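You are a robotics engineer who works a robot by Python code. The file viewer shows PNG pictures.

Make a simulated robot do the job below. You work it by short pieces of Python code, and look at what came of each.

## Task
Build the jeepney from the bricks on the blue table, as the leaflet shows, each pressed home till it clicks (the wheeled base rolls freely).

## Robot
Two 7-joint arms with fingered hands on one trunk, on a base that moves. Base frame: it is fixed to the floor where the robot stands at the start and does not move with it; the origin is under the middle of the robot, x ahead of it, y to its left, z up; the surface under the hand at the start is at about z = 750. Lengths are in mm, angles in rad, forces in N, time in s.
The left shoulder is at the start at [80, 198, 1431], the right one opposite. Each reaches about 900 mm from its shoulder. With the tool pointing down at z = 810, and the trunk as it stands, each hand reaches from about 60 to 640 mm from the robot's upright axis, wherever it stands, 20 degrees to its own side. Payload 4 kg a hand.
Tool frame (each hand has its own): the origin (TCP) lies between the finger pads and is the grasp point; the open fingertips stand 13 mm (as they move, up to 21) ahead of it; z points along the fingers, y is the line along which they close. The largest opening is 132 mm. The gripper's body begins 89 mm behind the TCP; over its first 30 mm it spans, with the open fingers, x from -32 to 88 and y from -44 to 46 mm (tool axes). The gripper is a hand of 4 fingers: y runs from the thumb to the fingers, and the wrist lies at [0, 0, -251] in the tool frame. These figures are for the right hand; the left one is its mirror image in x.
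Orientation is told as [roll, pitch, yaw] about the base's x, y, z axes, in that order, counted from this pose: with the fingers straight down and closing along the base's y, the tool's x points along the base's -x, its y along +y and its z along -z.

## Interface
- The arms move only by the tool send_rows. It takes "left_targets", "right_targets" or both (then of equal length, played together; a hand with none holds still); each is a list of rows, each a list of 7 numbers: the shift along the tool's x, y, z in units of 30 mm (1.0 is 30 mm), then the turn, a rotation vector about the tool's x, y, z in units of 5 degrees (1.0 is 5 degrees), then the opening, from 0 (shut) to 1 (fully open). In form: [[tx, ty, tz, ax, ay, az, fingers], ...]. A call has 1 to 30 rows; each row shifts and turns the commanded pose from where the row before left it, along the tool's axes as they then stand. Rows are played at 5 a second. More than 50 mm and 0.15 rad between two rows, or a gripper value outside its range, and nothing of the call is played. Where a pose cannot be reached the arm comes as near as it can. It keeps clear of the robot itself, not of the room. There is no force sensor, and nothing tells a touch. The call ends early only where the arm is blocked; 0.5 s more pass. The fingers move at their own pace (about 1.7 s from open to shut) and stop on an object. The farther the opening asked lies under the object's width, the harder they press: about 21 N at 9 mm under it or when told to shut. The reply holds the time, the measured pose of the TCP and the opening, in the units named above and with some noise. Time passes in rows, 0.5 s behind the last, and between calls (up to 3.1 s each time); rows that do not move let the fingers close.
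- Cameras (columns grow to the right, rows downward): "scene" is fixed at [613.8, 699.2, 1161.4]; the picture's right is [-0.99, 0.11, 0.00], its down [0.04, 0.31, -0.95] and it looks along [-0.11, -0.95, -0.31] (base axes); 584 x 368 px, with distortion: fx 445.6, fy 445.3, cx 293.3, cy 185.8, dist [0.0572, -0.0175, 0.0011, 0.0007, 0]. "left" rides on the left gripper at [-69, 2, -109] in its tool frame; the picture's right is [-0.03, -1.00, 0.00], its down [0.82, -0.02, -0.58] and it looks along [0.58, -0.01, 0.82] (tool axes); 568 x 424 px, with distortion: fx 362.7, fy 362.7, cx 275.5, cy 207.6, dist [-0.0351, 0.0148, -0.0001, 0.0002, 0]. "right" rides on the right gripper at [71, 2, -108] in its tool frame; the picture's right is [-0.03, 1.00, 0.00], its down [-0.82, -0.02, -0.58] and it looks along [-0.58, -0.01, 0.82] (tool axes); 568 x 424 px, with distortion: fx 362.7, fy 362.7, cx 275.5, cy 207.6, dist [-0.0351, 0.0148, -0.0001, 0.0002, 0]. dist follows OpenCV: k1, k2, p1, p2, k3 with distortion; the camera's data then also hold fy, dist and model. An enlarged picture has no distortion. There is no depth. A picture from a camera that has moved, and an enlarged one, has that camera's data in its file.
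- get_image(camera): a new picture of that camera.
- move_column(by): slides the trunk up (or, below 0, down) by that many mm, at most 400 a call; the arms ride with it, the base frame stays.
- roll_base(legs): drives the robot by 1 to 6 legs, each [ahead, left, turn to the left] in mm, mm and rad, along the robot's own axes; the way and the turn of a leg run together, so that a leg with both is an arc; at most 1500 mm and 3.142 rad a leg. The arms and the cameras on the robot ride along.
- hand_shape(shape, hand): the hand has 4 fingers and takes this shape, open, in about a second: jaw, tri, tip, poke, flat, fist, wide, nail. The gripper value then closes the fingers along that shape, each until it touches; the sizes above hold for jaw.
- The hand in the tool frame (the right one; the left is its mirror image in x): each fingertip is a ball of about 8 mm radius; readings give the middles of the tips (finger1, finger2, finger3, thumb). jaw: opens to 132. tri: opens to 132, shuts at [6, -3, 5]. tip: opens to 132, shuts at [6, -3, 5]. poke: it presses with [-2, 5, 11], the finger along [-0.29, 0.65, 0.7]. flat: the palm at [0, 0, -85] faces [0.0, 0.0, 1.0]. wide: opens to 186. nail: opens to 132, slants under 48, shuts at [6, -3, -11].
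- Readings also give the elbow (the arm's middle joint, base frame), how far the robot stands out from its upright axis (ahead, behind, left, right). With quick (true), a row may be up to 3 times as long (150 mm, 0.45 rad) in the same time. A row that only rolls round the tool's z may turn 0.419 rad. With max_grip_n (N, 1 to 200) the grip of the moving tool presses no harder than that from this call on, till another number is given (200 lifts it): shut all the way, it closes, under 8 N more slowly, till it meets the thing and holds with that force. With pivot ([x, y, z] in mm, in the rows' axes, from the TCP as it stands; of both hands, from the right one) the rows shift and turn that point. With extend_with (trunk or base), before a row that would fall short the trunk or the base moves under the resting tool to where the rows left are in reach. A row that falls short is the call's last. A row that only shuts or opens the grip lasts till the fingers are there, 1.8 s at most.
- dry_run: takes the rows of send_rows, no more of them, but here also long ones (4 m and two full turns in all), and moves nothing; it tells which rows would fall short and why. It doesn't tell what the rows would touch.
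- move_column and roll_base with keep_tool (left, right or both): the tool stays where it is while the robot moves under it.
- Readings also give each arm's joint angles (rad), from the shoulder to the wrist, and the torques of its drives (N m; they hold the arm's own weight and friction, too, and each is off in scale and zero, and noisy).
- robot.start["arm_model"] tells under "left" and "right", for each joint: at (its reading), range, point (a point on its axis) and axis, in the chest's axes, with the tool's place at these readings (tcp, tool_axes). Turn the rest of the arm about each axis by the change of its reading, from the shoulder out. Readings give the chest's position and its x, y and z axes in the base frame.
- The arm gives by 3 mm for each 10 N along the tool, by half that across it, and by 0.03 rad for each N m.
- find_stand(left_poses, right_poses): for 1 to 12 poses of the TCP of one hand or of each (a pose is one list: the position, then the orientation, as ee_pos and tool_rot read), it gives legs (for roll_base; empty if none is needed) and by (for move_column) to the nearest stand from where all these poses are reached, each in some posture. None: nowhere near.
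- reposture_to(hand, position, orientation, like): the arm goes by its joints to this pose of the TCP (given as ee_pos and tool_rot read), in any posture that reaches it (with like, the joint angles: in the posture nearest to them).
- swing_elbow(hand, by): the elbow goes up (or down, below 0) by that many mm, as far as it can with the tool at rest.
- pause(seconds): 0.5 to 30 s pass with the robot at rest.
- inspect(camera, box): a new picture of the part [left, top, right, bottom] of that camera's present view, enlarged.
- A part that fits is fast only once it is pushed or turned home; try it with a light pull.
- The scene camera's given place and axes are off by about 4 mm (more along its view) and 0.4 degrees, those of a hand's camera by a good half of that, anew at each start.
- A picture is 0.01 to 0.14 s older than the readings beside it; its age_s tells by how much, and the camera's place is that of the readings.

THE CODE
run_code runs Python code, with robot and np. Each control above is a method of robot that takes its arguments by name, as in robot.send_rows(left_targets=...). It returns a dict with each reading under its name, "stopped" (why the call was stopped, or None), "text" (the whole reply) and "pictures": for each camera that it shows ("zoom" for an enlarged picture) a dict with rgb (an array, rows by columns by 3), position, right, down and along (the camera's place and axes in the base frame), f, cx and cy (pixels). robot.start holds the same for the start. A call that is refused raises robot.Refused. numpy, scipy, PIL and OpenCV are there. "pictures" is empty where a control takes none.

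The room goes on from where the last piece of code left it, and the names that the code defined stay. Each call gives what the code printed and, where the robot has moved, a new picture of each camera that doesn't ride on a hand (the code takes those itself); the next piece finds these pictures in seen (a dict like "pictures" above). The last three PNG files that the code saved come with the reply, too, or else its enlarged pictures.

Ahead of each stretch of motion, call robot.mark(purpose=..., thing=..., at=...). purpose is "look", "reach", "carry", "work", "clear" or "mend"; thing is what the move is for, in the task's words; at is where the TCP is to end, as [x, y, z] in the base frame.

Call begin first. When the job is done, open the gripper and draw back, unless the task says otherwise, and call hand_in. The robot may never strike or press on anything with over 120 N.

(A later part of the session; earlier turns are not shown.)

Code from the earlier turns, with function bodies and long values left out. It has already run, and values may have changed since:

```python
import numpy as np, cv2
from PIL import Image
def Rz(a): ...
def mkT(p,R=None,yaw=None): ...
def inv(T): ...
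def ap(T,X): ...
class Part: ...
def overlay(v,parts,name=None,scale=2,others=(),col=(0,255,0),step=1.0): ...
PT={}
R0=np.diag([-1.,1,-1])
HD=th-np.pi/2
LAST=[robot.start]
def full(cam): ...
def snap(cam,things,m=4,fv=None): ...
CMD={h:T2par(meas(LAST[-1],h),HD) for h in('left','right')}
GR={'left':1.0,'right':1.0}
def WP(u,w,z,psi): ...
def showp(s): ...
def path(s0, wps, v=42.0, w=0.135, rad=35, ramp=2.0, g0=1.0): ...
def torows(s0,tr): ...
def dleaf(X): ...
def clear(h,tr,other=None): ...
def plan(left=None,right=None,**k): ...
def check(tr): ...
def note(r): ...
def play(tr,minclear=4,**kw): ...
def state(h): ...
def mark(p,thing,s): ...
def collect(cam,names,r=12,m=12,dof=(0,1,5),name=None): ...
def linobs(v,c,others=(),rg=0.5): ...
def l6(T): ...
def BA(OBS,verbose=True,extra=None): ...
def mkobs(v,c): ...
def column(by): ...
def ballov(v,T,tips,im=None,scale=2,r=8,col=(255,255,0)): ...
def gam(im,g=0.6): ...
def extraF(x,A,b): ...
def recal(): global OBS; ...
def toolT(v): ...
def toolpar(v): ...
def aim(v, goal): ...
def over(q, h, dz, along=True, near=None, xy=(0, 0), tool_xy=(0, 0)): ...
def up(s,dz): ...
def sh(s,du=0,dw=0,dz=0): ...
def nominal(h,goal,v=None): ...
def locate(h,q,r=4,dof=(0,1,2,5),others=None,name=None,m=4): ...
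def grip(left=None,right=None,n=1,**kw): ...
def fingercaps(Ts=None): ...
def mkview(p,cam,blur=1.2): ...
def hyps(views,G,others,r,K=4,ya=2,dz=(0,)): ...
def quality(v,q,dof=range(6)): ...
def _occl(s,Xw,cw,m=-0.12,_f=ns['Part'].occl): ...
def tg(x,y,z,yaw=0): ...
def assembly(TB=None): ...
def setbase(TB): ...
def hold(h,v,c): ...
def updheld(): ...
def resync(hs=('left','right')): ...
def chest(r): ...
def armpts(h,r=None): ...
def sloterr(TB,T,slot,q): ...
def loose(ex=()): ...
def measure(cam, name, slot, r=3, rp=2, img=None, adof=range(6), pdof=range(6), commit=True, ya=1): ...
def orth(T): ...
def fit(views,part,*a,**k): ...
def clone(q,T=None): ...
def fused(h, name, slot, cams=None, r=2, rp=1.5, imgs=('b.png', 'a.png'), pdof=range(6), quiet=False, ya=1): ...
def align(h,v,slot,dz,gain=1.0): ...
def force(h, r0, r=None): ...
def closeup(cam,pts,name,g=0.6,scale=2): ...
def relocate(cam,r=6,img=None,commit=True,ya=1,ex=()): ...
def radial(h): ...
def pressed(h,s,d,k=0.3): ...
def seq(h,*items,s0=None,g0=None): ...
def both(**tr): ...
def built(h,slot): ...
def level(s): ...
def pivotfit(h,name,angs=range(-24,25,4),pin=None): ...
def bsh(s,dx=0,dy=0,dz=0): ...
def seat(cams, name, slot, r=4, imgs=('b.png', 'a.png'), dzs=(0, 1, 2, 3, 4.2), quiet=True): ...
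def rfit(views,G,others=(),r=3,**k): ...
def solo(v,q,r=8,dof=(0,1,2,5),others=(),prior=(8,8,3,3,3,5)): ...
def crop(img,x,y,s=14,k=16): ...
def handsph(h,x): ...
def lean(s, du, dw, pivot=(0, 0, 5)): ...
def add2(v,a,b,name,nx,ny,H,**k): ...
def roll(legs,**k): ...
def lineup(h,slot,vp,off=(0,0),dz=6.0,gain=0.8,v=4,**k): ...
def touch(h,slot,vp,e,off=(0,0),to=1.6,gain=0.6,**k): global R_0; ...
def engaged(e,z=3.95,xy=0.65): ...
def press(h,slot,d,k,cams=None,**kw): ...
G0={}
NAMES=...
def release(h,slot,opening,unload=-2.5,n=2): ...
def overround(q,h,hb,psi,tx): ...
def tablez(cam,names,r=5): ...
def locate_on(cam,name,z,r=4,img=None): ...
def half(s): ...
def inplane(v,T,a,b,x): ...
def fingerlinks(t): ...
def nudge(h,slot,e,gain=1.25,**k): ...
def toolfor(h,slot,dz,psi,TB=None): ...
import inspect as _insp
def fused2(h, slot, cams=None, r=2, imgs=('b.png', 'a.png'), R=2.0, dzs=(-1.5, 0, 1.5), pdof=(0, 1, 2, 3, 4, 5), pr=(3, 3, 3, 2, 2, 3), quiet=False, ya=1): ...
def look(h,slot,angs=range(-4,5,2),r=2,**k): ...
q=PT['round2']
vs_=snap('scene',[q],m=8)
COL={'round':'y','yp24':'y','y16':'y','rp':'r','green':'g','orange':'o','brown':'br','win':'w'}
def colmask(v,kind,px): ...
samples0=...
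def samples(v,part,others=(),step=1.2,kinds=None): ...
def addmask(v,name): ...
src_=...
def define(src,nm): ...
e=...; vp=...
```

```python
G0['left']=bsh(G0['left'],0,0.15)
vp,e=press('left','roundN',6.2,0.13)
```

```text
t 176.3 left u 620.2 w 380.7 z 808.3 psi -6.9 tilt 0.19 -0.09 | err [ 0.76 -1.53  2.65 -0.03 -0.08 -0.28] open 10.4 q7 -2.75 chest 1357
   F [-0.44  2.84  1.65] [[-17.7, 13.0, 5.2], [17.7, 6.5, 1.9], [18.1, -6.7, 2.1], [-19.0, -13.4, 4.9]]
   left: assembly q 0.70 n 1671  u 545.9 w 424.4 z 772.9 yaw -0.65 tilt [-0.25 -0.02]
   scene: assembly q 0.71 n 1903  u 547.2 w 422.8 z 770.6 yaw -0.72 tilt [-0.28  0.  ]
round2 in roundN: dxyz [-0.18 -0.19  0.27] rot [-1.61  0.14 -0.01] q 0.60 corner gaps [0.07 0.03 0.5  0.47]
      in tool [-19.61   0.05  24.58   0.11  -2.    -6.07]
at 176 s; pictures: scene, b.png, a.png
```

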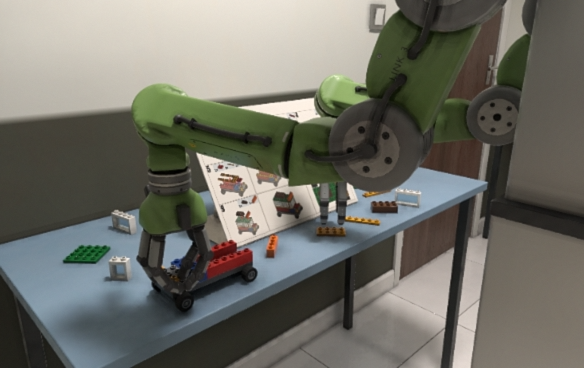

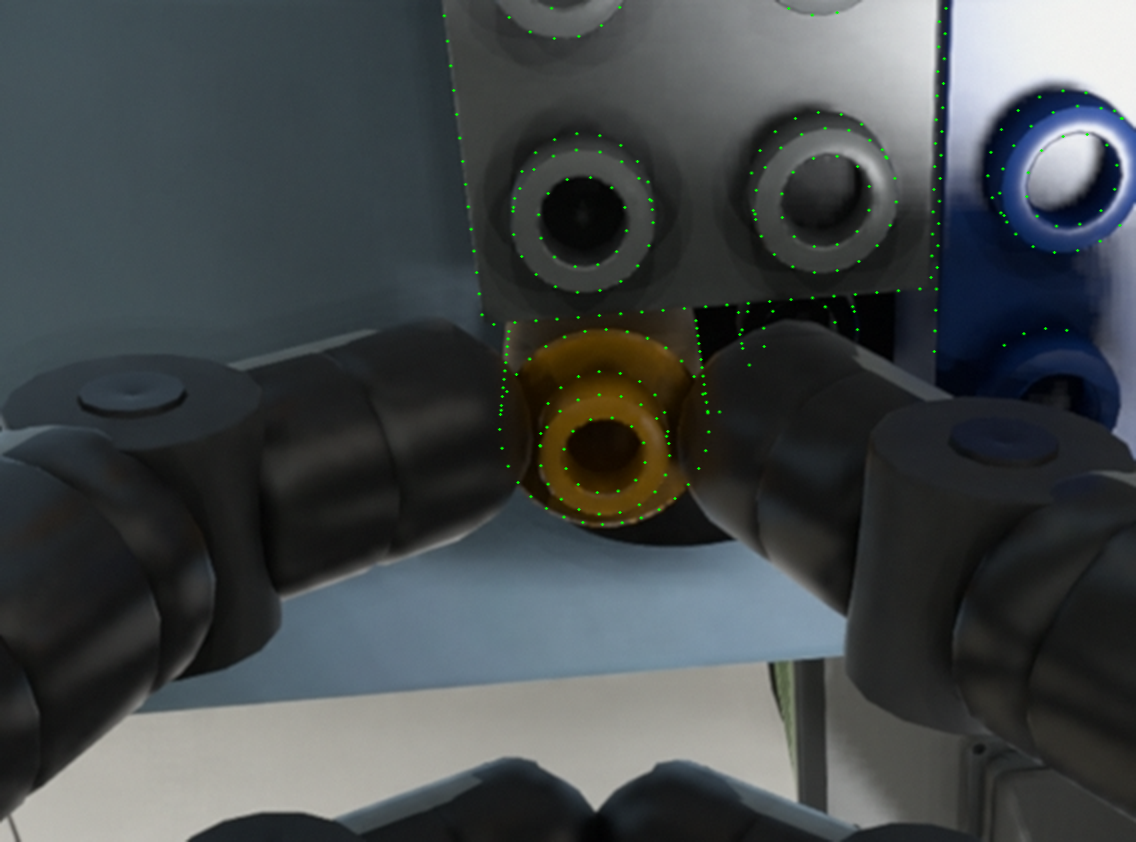

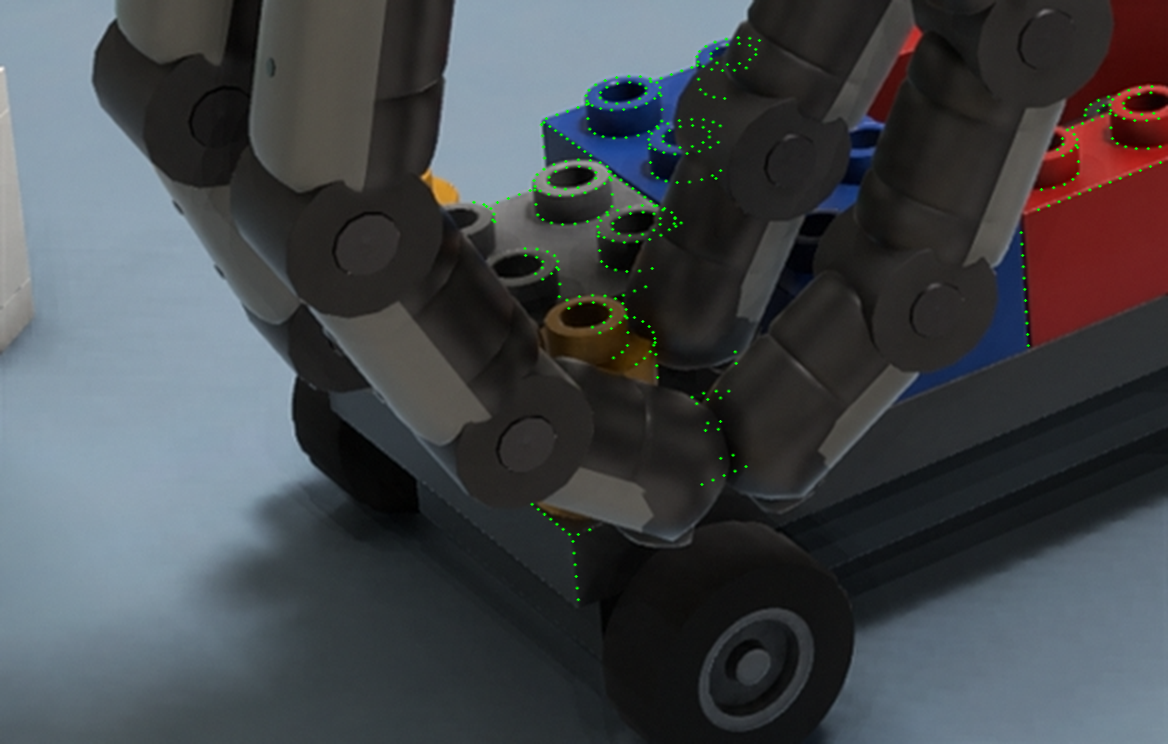

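```python
a=bsh(up(G0['left'],-0.3),0.8,0)
PK=WP(755,500,862,0)
tr=both(left=seq('left',('move',[(a,dict(v=4))]),('grip',18,2),('wait',1),('move',[(bsh(a,1,0,12),dict(v=8,r=4)),(level(bsh(a,8,0,48)),dict(v=20,g=36/132)),(PK,dict(v=36,g=46/132))])))
check(tr)
built('left','roundN'); mark('clear',NAMES['roundN'],PK)
play(tr)
relocate('scene',img='a.png')
vp,e=seat(['scene'],'round2','roundN',imgs=('b.png',)); vp,e=seat(['scene'],'round1','roundF',imgs=(None,))
```

```text
left 15 rows; clearance leaflet/other hand (np.float64(180.8), np.float64(278.4))
every row is in reach
left fingertips at the last pose, as now bent (base frame): [[924.0, 52.0, 857.0], [898.0, 77.0, 860.0], [887.0, 68.0, 860.0], [904.0, 35.0, 857.0]]
t 180.4 left u 755.8 w 498.5 z 861.6 psi -0.4 tilt 0.05 0.03 | err [ 0.79 -1.46 -0.4  -0.35  0.05  0.03] open 45.0 q7 -2.93 chest 1357
   scene: assembly q 0.78 n 2744  u 548.0 w 421.7 z 771.2 yaw -0.51 tilt [-0.2  -0.09]
   scene: assembly q 0.78 n 4189  u 548.1 w 421.5 z 771.3 yaw -0.55 tilt [-0.16 -0.06]
round2 in roundN: dxyz [0.1  0.11 0.37] rot [-2.15  0.43 -0.  ] q 0.77 corner gaps [0.14 0.02 0.72 0.6 ]
   scene: assembly q 0.78 n 4115  u 548.2 w 421.4 z 771.4 yaw -0.53 tilt [-0.16 -0.1 ]
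round1 in roundF: dxyz [-0.08  0.01 -0.14] rot [-0.15  0.79  0.  ] q 0.80 corner gaps [-0.05 -0.26 -0.01 -0.22]
at 180 s; pictures: scene, a.png, b.png
```

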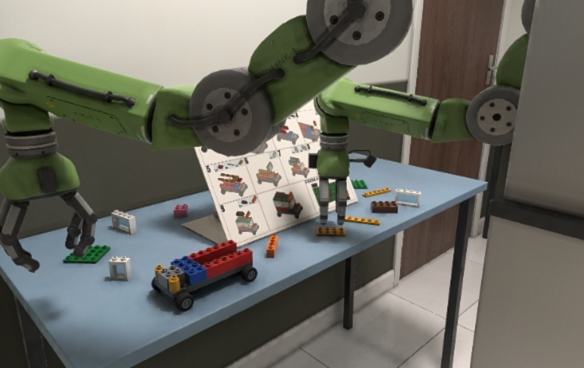

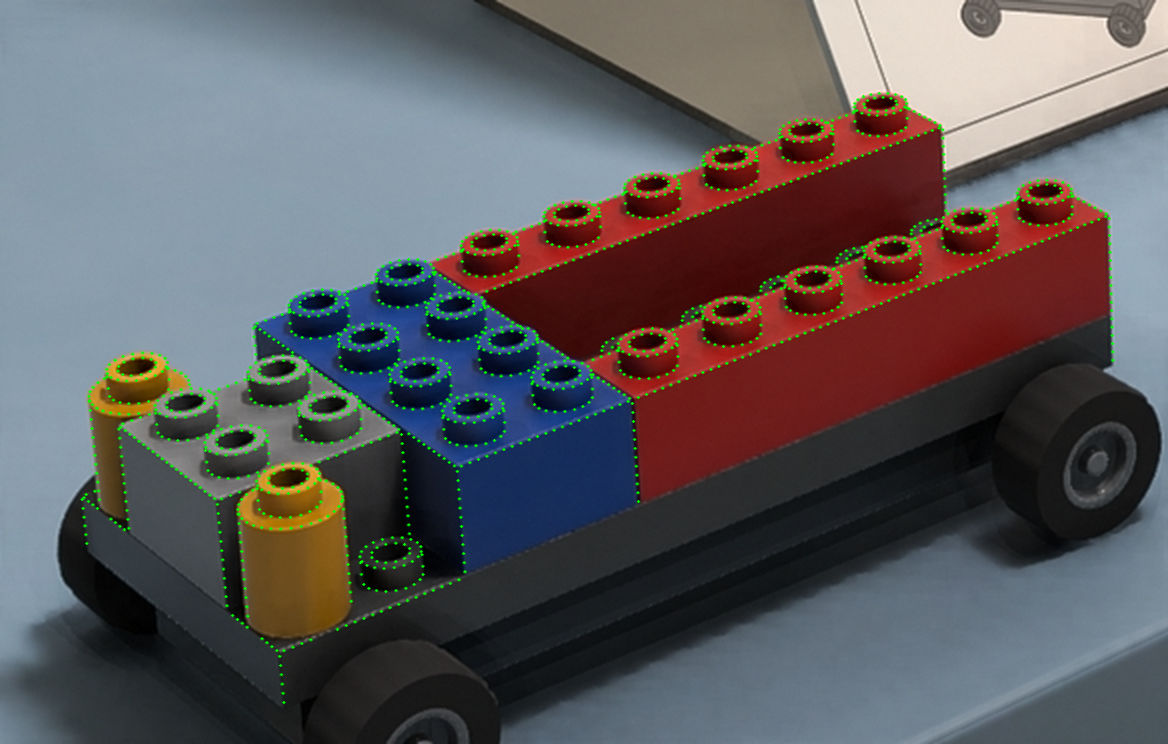

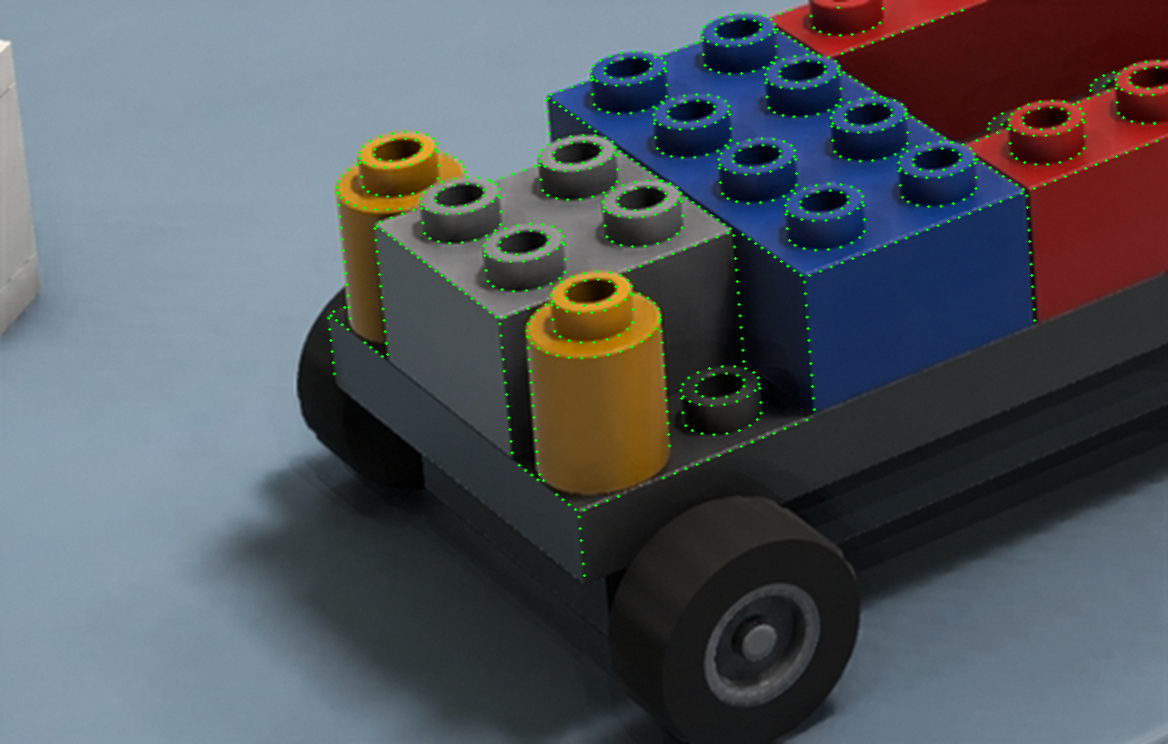

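```python
A=assembly(); q=[a_ for a_ in A if a_.name=='round2'][0]
v=snap('scene',[q],m=2)
im=overlay(v,A,None,scale=4,step=1.0)
uv=v.proj(ap(q.T,[0,0,10.])[None])[0]*4; x0,y0=int(uv[0]),int(uv[1])
raw=np.array(Image.fromarray(v.rgb).resize((v.w*4,v.h*4),Image.LANCZOS))
Image.fromarray(np.hstack([im[y0-400:y0+400,x0-300:x0+300],gam(raw,0.7)[y0-400:y0+400,x0-300:x0+300]])).save('a.png')
for i in range(3): seat(['scene'],'round2','roundN',imgs=(None,),dzs=(0,0.6))
```

```text
scene: assembly q 0.78 n 4189  u 548.1 w 421.5 z 771.3 yaw -0.55 tilt [-0.16 -0.06]
round2 in roundN: dxyz [0.11 0.11 0.37] rot [-2.16  0.43 -0.  ] q 0.78 corner gaps [0.14 0.02 0.72 0.6 ]
   scene: assembly q 0.78 n 4189  u 548.1 w 421.5 z 771.3 yaw -0.55 tilt [-0.16 -0.06]
round2 in roundN: dxyz [0.1  0.11 0.37] rot [-2.15  0.44 -0.  ] q 0.77 corner gaps [0.14 0.02 0.72 0.6 ]
   scene: assembly q 0.78 n 4189  u 548.1 w 421.5 z 771.3 yaw -0.55 tilt [-0.16 -0.06]
round2 in roundN: dxyz [0.1  0.11 0.37] rot [-2.17  0.44 -0.  ] q 0.78 corner gaps [0.14 0.02 0.72 0.61]
at 180 s; pictures: a.png
```

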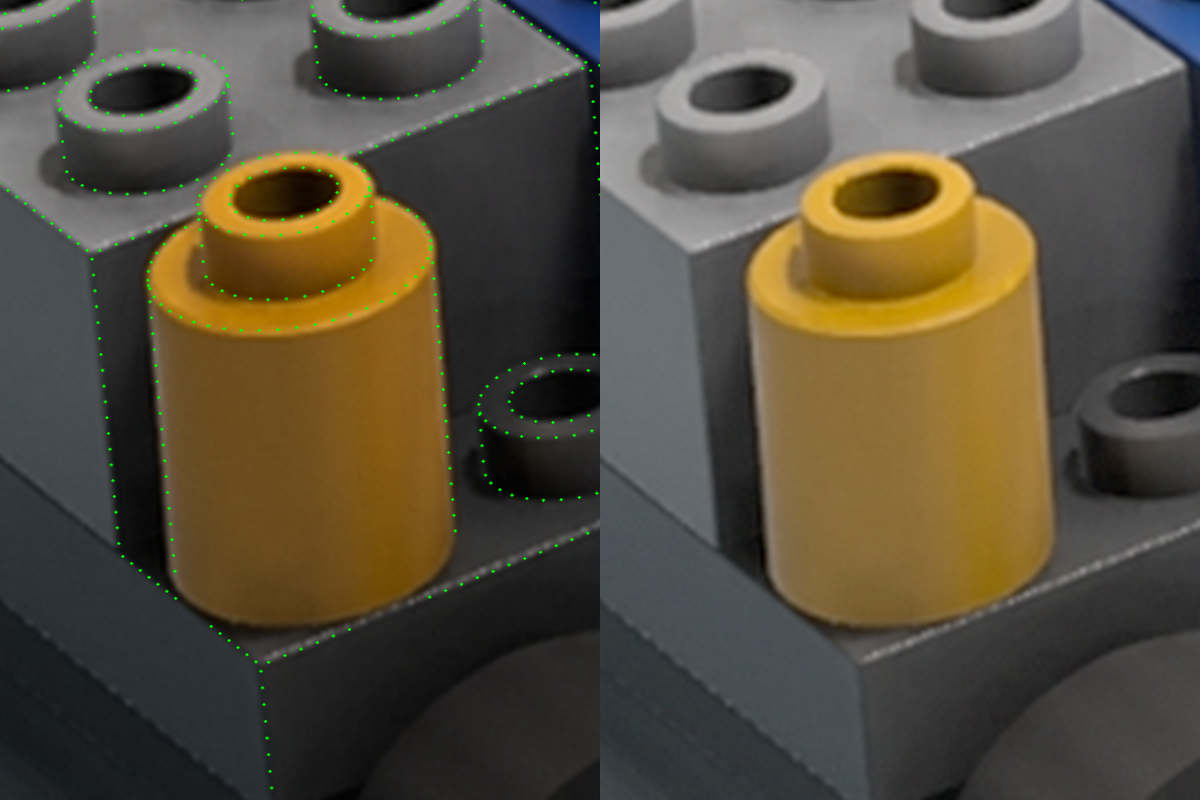

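```python
def studpos(cams,items,m=10,img=None,r=4):
    # offsets of single studs (x,y,ztop-of-body in chassis frame) from nominal, triangulated
    V=[]; X=ap(PT['base'].T,np.array([[x,y,z] for x,y,z in items],float))
    for cam in cams:
        fv=full(cam); G=assembly(); va=snap(cam,G,m=3,fv=fv); vp=snap(cam,[X],m=m,fv=fv)
        H,s=rfit([va],G,loose(),r=r,dof=(0,1,2,5),K=3,ya=1,prior=[8,8,3,3,3,5])
        s=fit([va,vp],H[0],loose(),dof=range(6),rngs=(0.6,0.5,0.4,0.3),group=H[1:],prior=[5,5,5,.3,.3,2]); print('  ',cam,s['inl'],s['n'])
        vp.T=orth(PT['base'].T@inv(H[0].T)@vp.T); V.append(vp)
    out=[]
    for x,y,z in items:
        c=Part('st',1,1,1.0,PT['base'].T@mkT([x,y,z-1.0]),rnd=True); s=fit(V,c,(),dof=(0,1,2),rngs=(0.8,0.6,0.5,0.4,0.3),kinds=(3,4),step=0.4)
        d=ap(inv(PT['base'].T),c.T[:3,3])-[x,y,z-1.0]; out.append(d); print((x,y,z),d,s['inl'],s['n'])
    if img: overlay(V[0],assembly(),img,step=1.5)
    return np.array(out)
d=studpos(['left','scene'],[(72,24,28.8),(72,-24,28.8),(72,8,28.8),(72,-8,28.8),(56,8,28.8),(56,-8,28.8),(40,24,28.8)],img='a.png')
```

```text
left 0.73 21
   scene 0.78 4726
(72, 24, 28.8) [-1.93 -3.54 -2.21] 0.89 119
(72, -24, 28.8) [ -6.92 -15.35  -8.67] 0.83 119
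(72, 8, 28.8) [ -6.69 -14.04  -8.23] 0.86 119
(72, -8, 28.8) [ -5.64 -12.21  -6.99] 0.77 119
(56, 8, 28.8) [ -6.72 -13.37  -7.84] 0.86 119
(56, -8, 28.8) [ -6.57 -13.36  -7.68] 0.89 119
(40, 24, 28.8) [-4.16 -7.66 -4.44] 0.87 119
at 180 s; pictures: a.png
```

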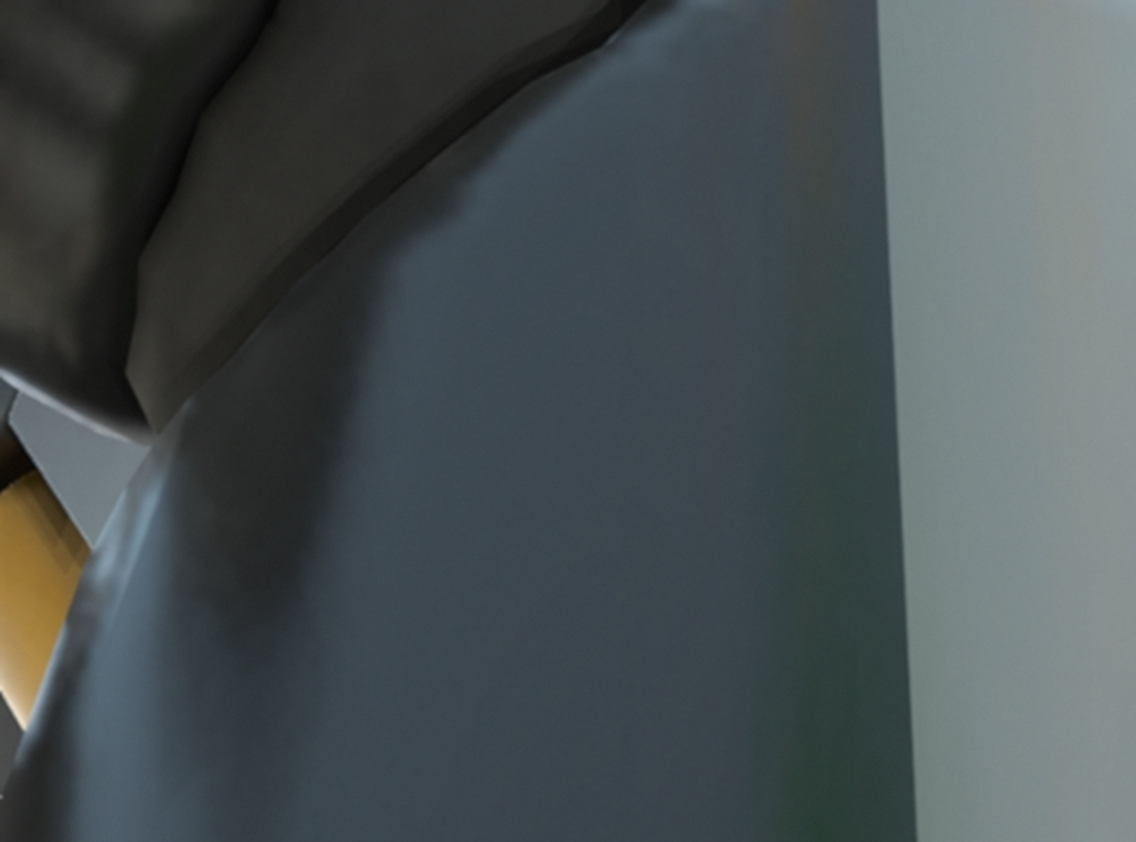

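```python
fv=full('right'); print(fv.proj(ap(PT['base'].T,np.array([[72,24,28.8],[0,0,20.]]))))
G=assembly(); fv=full('scene'); X=ap(PT['base'].T,np.array([[72,24,28.8],[72,-24,28.8],[24,24,28.8],[72,24,9.6]]))
va=snap('scene',G,m=3,fv=fv); vp=snap('scene',[X],m=8,fv=fv)
H,s=rfit([va],G,loose(),r=4,dof=(0,1,2,5),K=3,ya=1,prior=[8,8,3,3,3,5]); s=fit([va,vp],H[0],loose(),dof=range(6),rngs=(0.6,0.5,0.4,0.3),group=H[1:],prior=[5,5,5,.3,.3,2]); setbase(H[0].T)
for x,y,z in [(72,24,28.8),(72,-24,28.8),(72,8,28.8),(72,-8,28.8),(56,8,28.8),(56,-8,28.8),(40,24,28.8),(40,8,28.8),(24,24,28.8),(56,24,9.6)]:
    c=Part('st',1,1,1.0,PT['base'].T@mkT([x,y,z-1.0]),rnd=True); s=fit([vp],c,(),dof=(1,2),rngs=(0.6,0.5,0.4,0.3),kinds=(3,4),step=0.4)
    print((x,y,z),ap(inv(PT['base'].T),c.T[:3,3])-[x,y,z-1.0],s['inl'])
```

```text
[[683.21 468.35]
 [604.4  435.71]]
(72, 24, 28.8) [-0.    0.37  0.16] 0.9
(72, -24, 28.8) [-0.   -0.27 -0.21] 0.81
(72, 8, 28.8) [-0.   -0.27 -0.11] 0.84
(72, -8, 28.8) [-0.   -0.38 -0.16] 0.78
(56, 8, 28.8) [-0.   -0.21 -0.09] 0.82
(56, -8, 28.8) [-0.   -0.21 -0.12] 0.87
(40, 24, 28.8) [-0.   -0.11  0.11] 0.84
(40, 8, 28.8) [-0.   -0.1   0.11] 0.83
(24, 24, 28.8) [-0.   -0.01  0.09] 0.82
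(56, 24, 9.6) [-0.   -0.02 -0.09] 0.8
at 180 s; pictures: 817_zoom.png, 818_zoom.png
```

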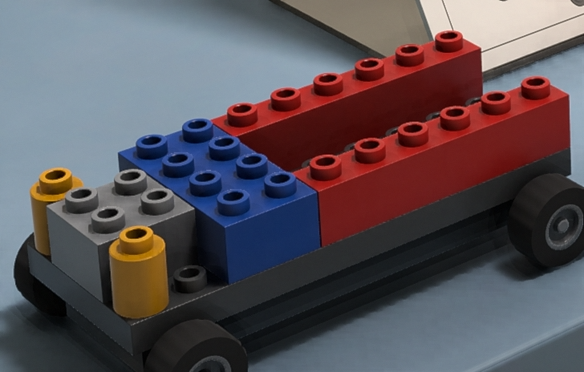

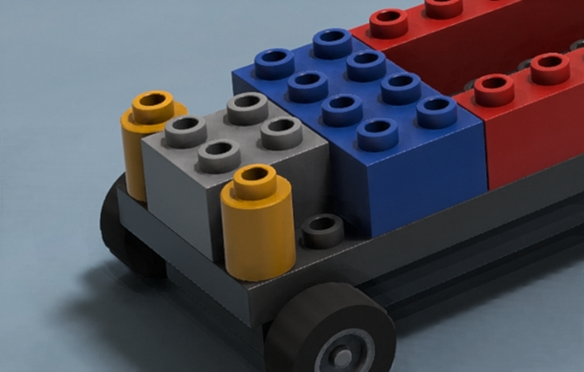

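```python
def overpt(h,x,y,z,psi,tx):
    yw=HD+np.radians(psi); return np.r_[ap(PT['base'].T,[x,y,z])-(Rz(yw)@R0)@np.array([tx,0,0.]),yw,0,0]
g=overpt('left',72,24,53,-2,-18.3); g=sh(g,0.5,-1.0,0); print(showp(g))
mark('work',NAMES['roundN']+' (press home)',up(g,-12))
tr=plan(left=[(up(g,22),dict(v=36,g=0.0,r=20)),(g,dict(v=10))]); check(tr)
r=play(tr); print(r['left_fingertips'])
va=relocate('left',r=4)
T=inv(PT['base'].T)@toolT(va); print([ap(T,t) for t in r['left_fingertips']])
A=assembly(); q=[a_ for a_ in A if a_.name=='round2'][0]
v=snap('left',[q],m=14); Image.fromarray(ballov(v,toolT(v),r['left_fingertips'],overlay(v,A,None))).save('b.png')
closeup('scene',[q.T[:3,3]+[25,25,40],q.T[:3,3]-[25,25,5]],'a.png',g=0.8)
```

```text
u 621.5 w 378.5 z 824.4 psi -2.0 tilt 0.00 0.00
left 9 rows; clearance leaflet/other hand (np.float64(193.5), np.float64(286.1))
every row is in reach
left fingertips at the last pose, as now bent (base frame): [[759.0, 78.0, 819.0], [738.0, 107.0, 819.0], [688.0, 72.0, 819.0], [709.0, 41.0, 819.0]]
t 182.6 left u 621.7 w 377.6 z 824.3 psi -1.8 tilt 0.19 0.13 | err [ 0.22 -0.95 -0.12  0.16  0.19  0.13] open 0.3 q7 -2.71 chest 1357
[[-18.0, 7.6, 6.0], [17.9, 6.9, 5.5], [18.2, -7.4, 5.8], [-19.2, -5.0, 5.8]]
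   left: assembly q 0.69 n 1592  u 546.0 w 423.9 z 773.5 yaw -0.73 tilt [-0.41 -0.06]
[array([82.45, 29.45, 44.95]), array([82.36, 65.35, 45.74]), array([68.07, 65.89, 45.47]), array([69.84, 28.46, 45.16])]
at 183 s; pictures: scene, b.png, a.png
```

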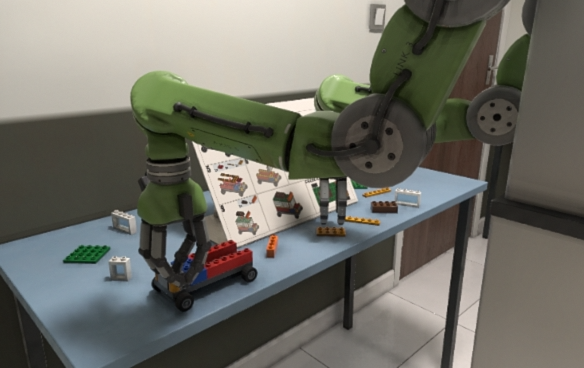

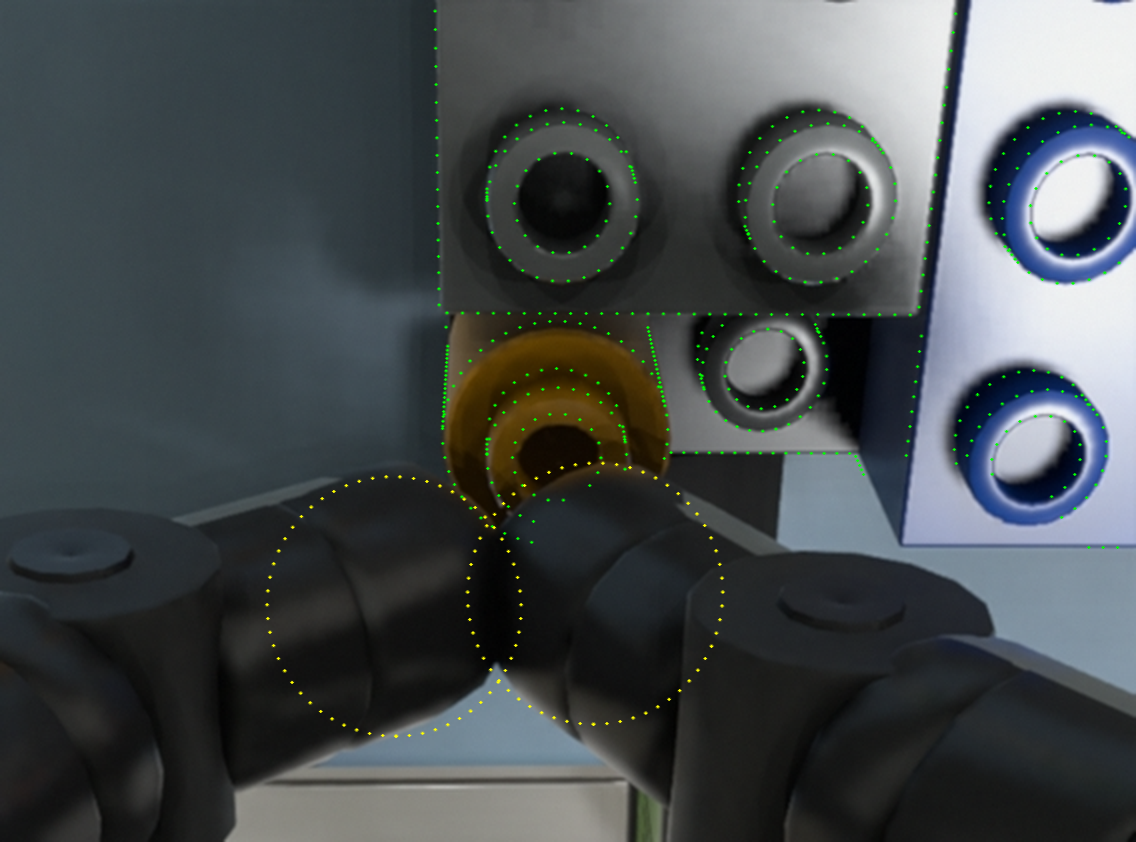

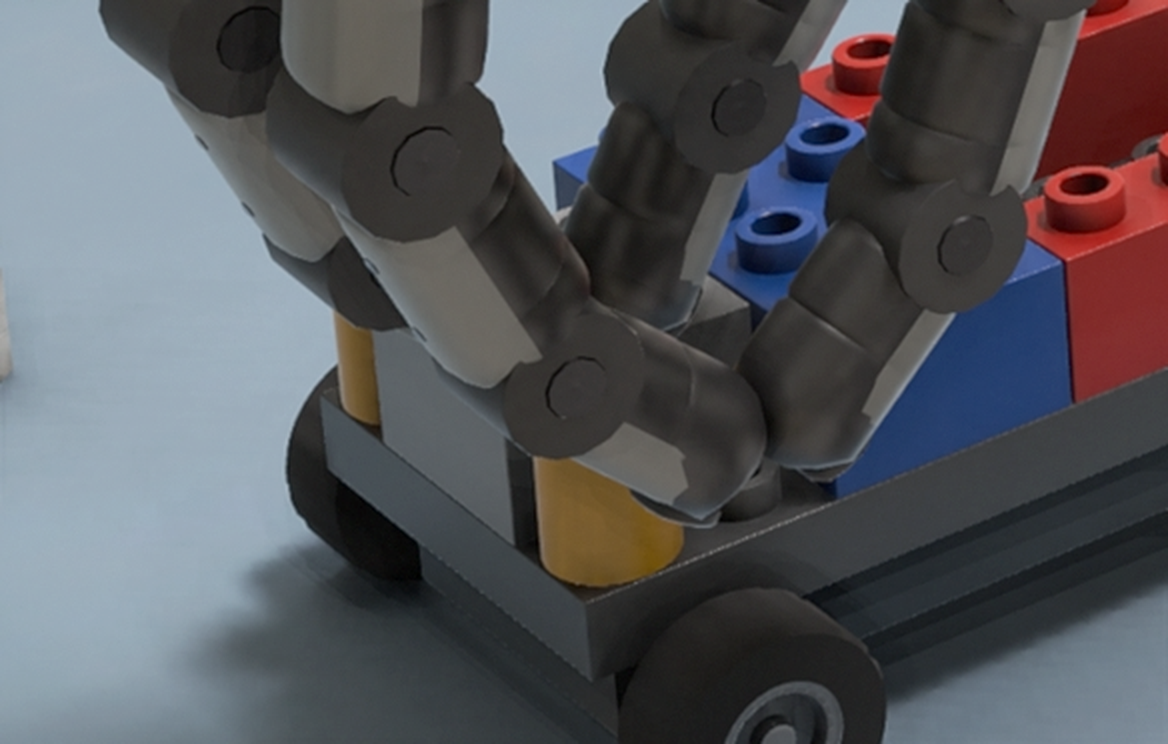

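```python
R_0=LAST[-1]
g=bsh(CMD['left'],-4.5,-5.4,-0.5); g1=bsh(pressed('left',up(g,-4.5),7.0,0.13),0,-0.4)
r=play(plan(left=[(g,dict(v=3,r=0)),(g1,dict(v=3))])); print(force('left',R_0),r['left_fingertips'])
va=relocate('left',r=4)
T=inv(PT['base'].T)@toolT(va); print([ap(T,t) for t in r['left_fingertips']])
A=assembly(); q=[a_ for a_ in A if a_.name=='round2'][0]
v=snap('left',[q],m=14); Image.fromarray(ballov(v,toolT(v),r['left_fingertips'],overlay(v,A,None))).save('b.png')
relocate('scene',img='a.png',commit=False)
```

```text
t 184.8 left u 617.9 w 382.5 z 817.5 psi -1.8 tilt -0.25 -0.25 | err [ 1.29 -0.96  5.04  0.16 -0.25 -0.25] open 0.3 q7 -2.67 chest 1356
[-0.33 -3.22 14.37] [[-17.5, 8.0, 4.9], [18.0, 5.2, 6.1], [18.2, -5.0, 6.2], [-18.8, -4.0, 5.4]]
   left: assembly q 0.68 n 1664  u 545.5 w 424.0 z 772.2 yaw -0.60 tilt [-0.31  0.08]
[array([78.87, 23.51, 39.23]), array([76.76, 59.06, 37.94]), array([66.57, 59.45, 37.79]), array([66.85, 22.44, 38.68])]
   scene: assembly q 0.77 n 1241  u 547.3 w 422.1 z 771.0 yaw -0.55 tilt [-0.28 -0.07]
at 185 s; pictures: scene, b.png, a.png
```

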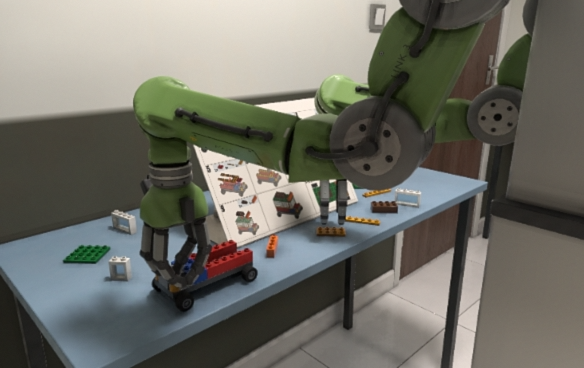

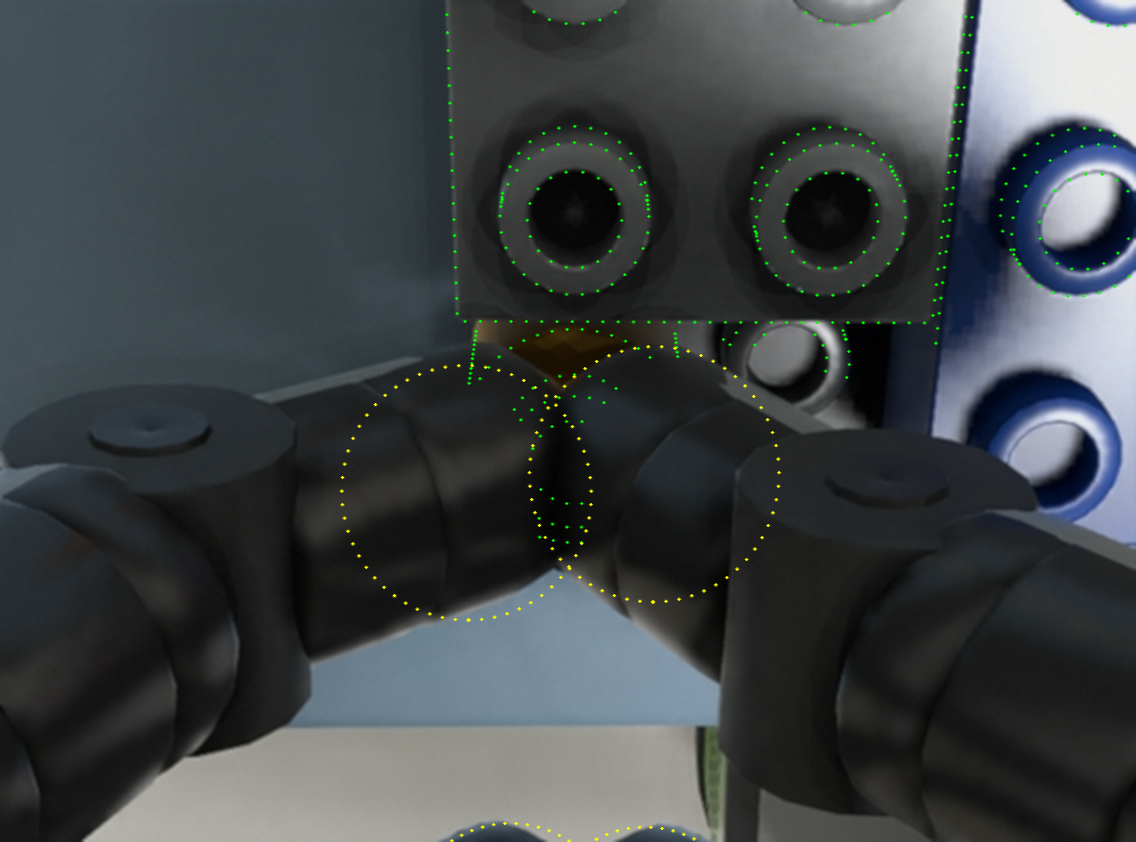

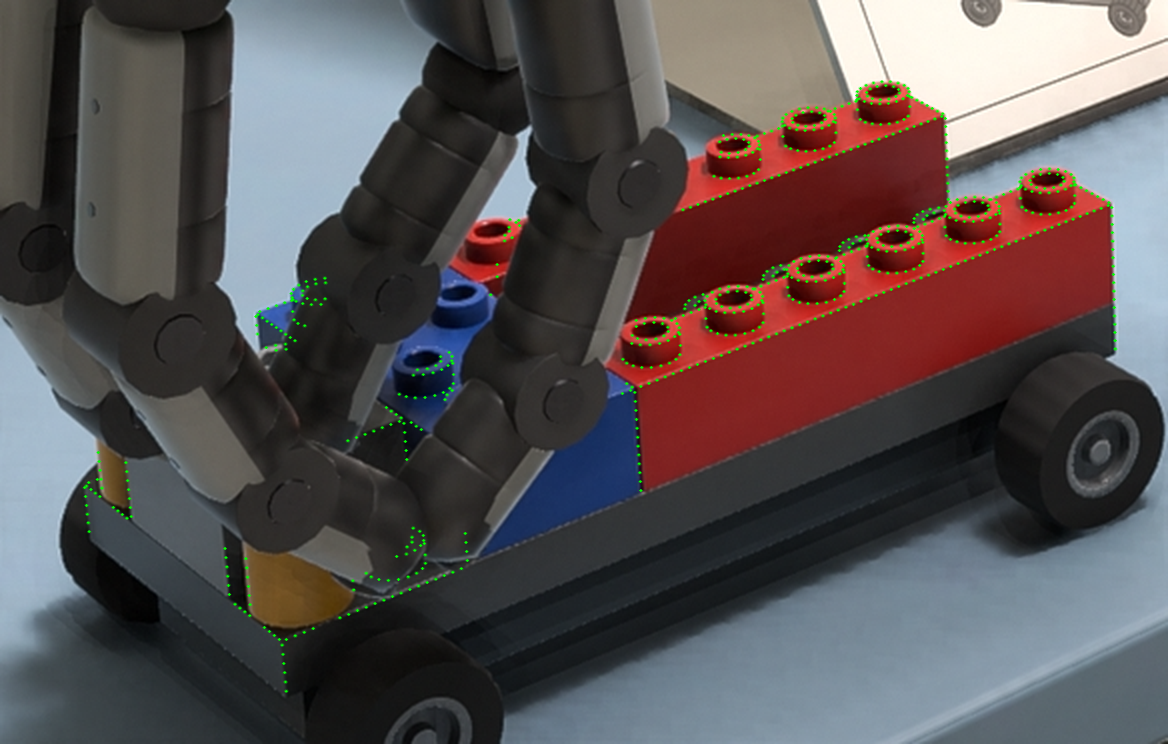

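```python
mark('clear',NAMES['roundN'],PK)
r=play(plan(left=[(bsh(up(CMD['left'],9),0.3,0.8),dict(v=5,r=3)),(bsh(up(CMD['left'],36),8,0),dict(v=14,g=16/132))]))
d=studpos(['left','scene'],[(72,24,28.8),(72,-24,28.8),(72,8,28.8),(72,-8,28.8),(56,8,28.8),(40,24,28.8)],img='b.png')
```

```text
t 186.6 left u 625.4 w 381.6 z 848.8 psi -1.8 tilt 0.14 0.10 | err [ 0.81 -1.87  0.35  0.16  0.14  0.1 ] open 15.7 q7 -2.78 chest 1356
   left 0.68 2690
   scene 0.76 3848
(72, 24, 28.8) [-0.09 -0.02  0.07] 0.85 167
Traceback (most recent call last):
  File "code100", line 12, in studpos
    c=Part('st',1,1,1.0,PT['base'].T@mkT([x,y,z-1.0]),rnd=True); s=fit(V,c,(),dof=(0,1,2),rngs=(0.8,0.6,0.5,0.4,0.3),kinds=(3,4),step=0.4)
                                                                   ~~~^^^^^^^^^^^^^^^^^^^^^^^^^^^^^^^^^^^^^^^^^^^^^^^^^^^^^^^^^^^^^^^^^^^^
  File "code38", line 9, in fit
    return _fit0(views,part,*a,**k)
  File "code29", line 33, in fit
    r=res(part.T); w0=np.concatenate([m[4] for m in M]); s=np.concatenate([np.full(len(m[4]),m[5]) for m in M])
  File "code29", line 32, in <lambda>
    res=lambda T:np.concatenate([((v.proj(ap(T,X))-t)*n).sum(1) for v,X,t,n,*_ in M])
                 ~~~~~~~~~~~~~~^^^^^^^^^^^^^^^^^^^^^^^^^^^^^^^^^^^^^^^^^^^^^^^^^^^^^^
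ValueError: need at least one array to concatenate
at 187 s; pictures: scene, 839_zoom.png, 841_zoom.png, 842_zoom.png
```

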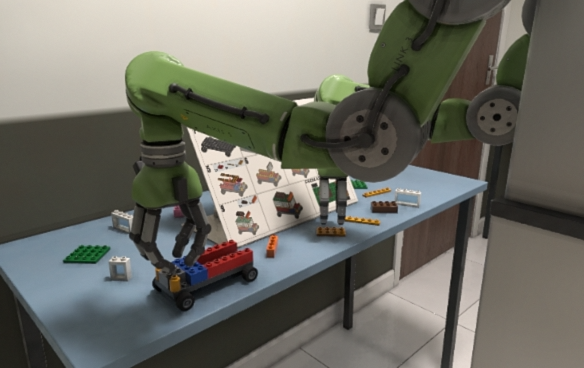

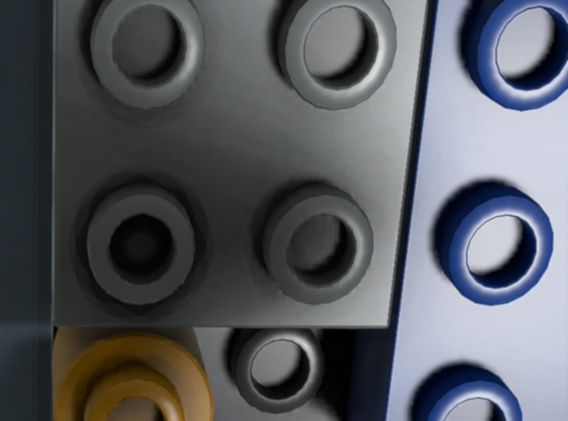

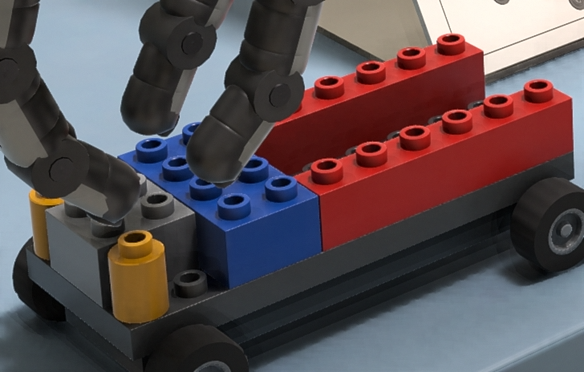

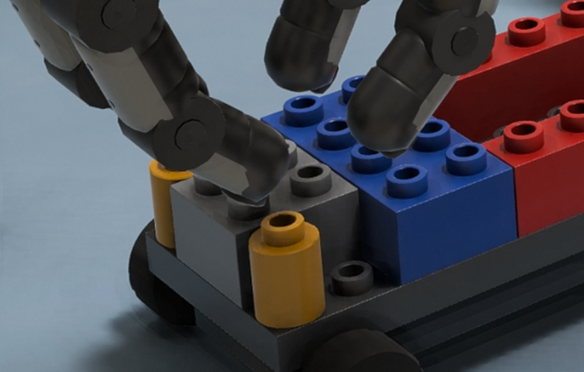

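```python
PK=WP(755,520,862,3)
mark('clear',NAMES['roundN'],PK)
play(plan(left=[(PK,dict(v=36,g=46/132))]))
v,c=locate('right',PT['yp24'],r=5,name=None,m=8); PT['yp24'].T=c.T
mark('reach',NAMES['yp24'],over(c,'right',10))
r=robot.hand_shape(shape='nail',hand='right'); note(r); GR['right']=1.0; print(r['right_fingertips'],r['right_gripper_width'])
```

```text
t 188.8 left u 755.7 w 517.5 z 862.7 psi 2.7 tilt 0.15 -0.10 | err [ 0.71 -2.46  0.7  -0.26  0.15 -0.1 ] open 45.2 q7 -2.83 chest 1356
right yp24    u 219.1 w 420.2 z 751.3  yaw(vs u) 133.9 n 773 inl 0.88 rms 0.32 | in tool [-1.86  1.27 50.19]
[[17.8, 72.5, 6.1], [-17.0, 73.4, 5.9], [-17.9, -71.9, 4.7], [18.8, -72.5, 6.3]] 124.9
at 190 s; pictures: scene, 846_zoom.png
```

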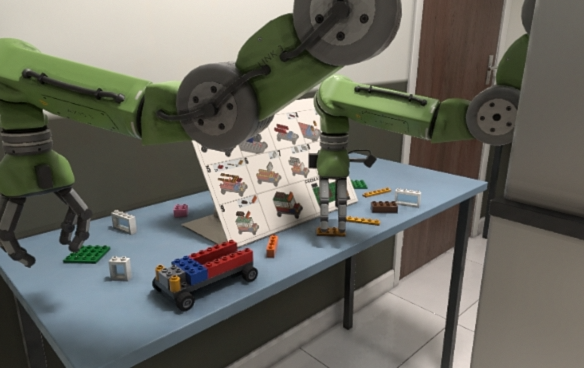

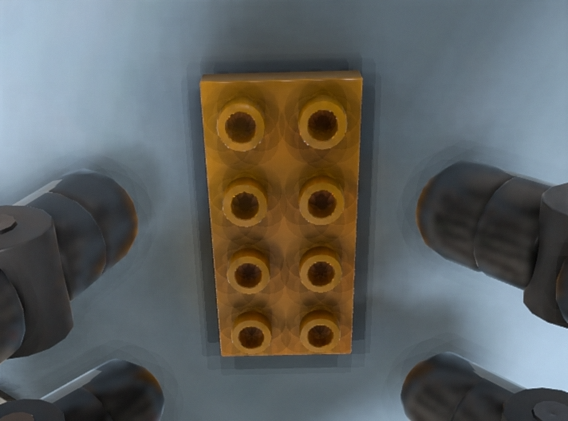

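```python
v,c=locate('right',PT['yp24'],r=4,name=None,m=8)
s=nominal('right',over(c,'right',17),v); print(showp(s))
r=play(both(right=seq('right',('move',[(s,dict(v=8,g=42/132))]),('wait',1)))); print(r['right_fingertips'])
v,c=locate('right',PT['yp24'],r=4,name='b.png',m=20); PT['yp24'].T=c.T
closeup('scene',[c.T[:3,3]+[40,40,50],c.T[:3,3]-[40,40,5]],'a.png',g=0.8)
```

```text
right yp24    u 219.1 w 420.1 z 751.3  yaw(vs u) 133.9 n 773 inl 0.89 rms 0.3 | in tool [-1.66  1.37 50.15]
u 222.3 w 420.4 z 769.9 psi 43.7 tilt 0.00 0.00
t 192.0 right u 220.2 w 420.7 z 770.5 psi 44.1 tilt -0.13 -0.10 | err [-2.04  0.34  0.58  0.38 -0.13 -0.1 ] open 46.1 q7 -1.38 chest 1356
[[19.1, 28.6, -11.1], [-17.6, 27.8, -10.8], [-18.7, -27.8, -10.6], [18.9, -33.1, -6.0]]
right yp24    u 219.0 w 419.2 z 748.9  yaw(vs u) 133.9 n 772 inl 0.88 rms 0.3 | in tool [ 0.29 -0.15 21.88]
at 192 s; pictures: scene, b.png, a.png
```

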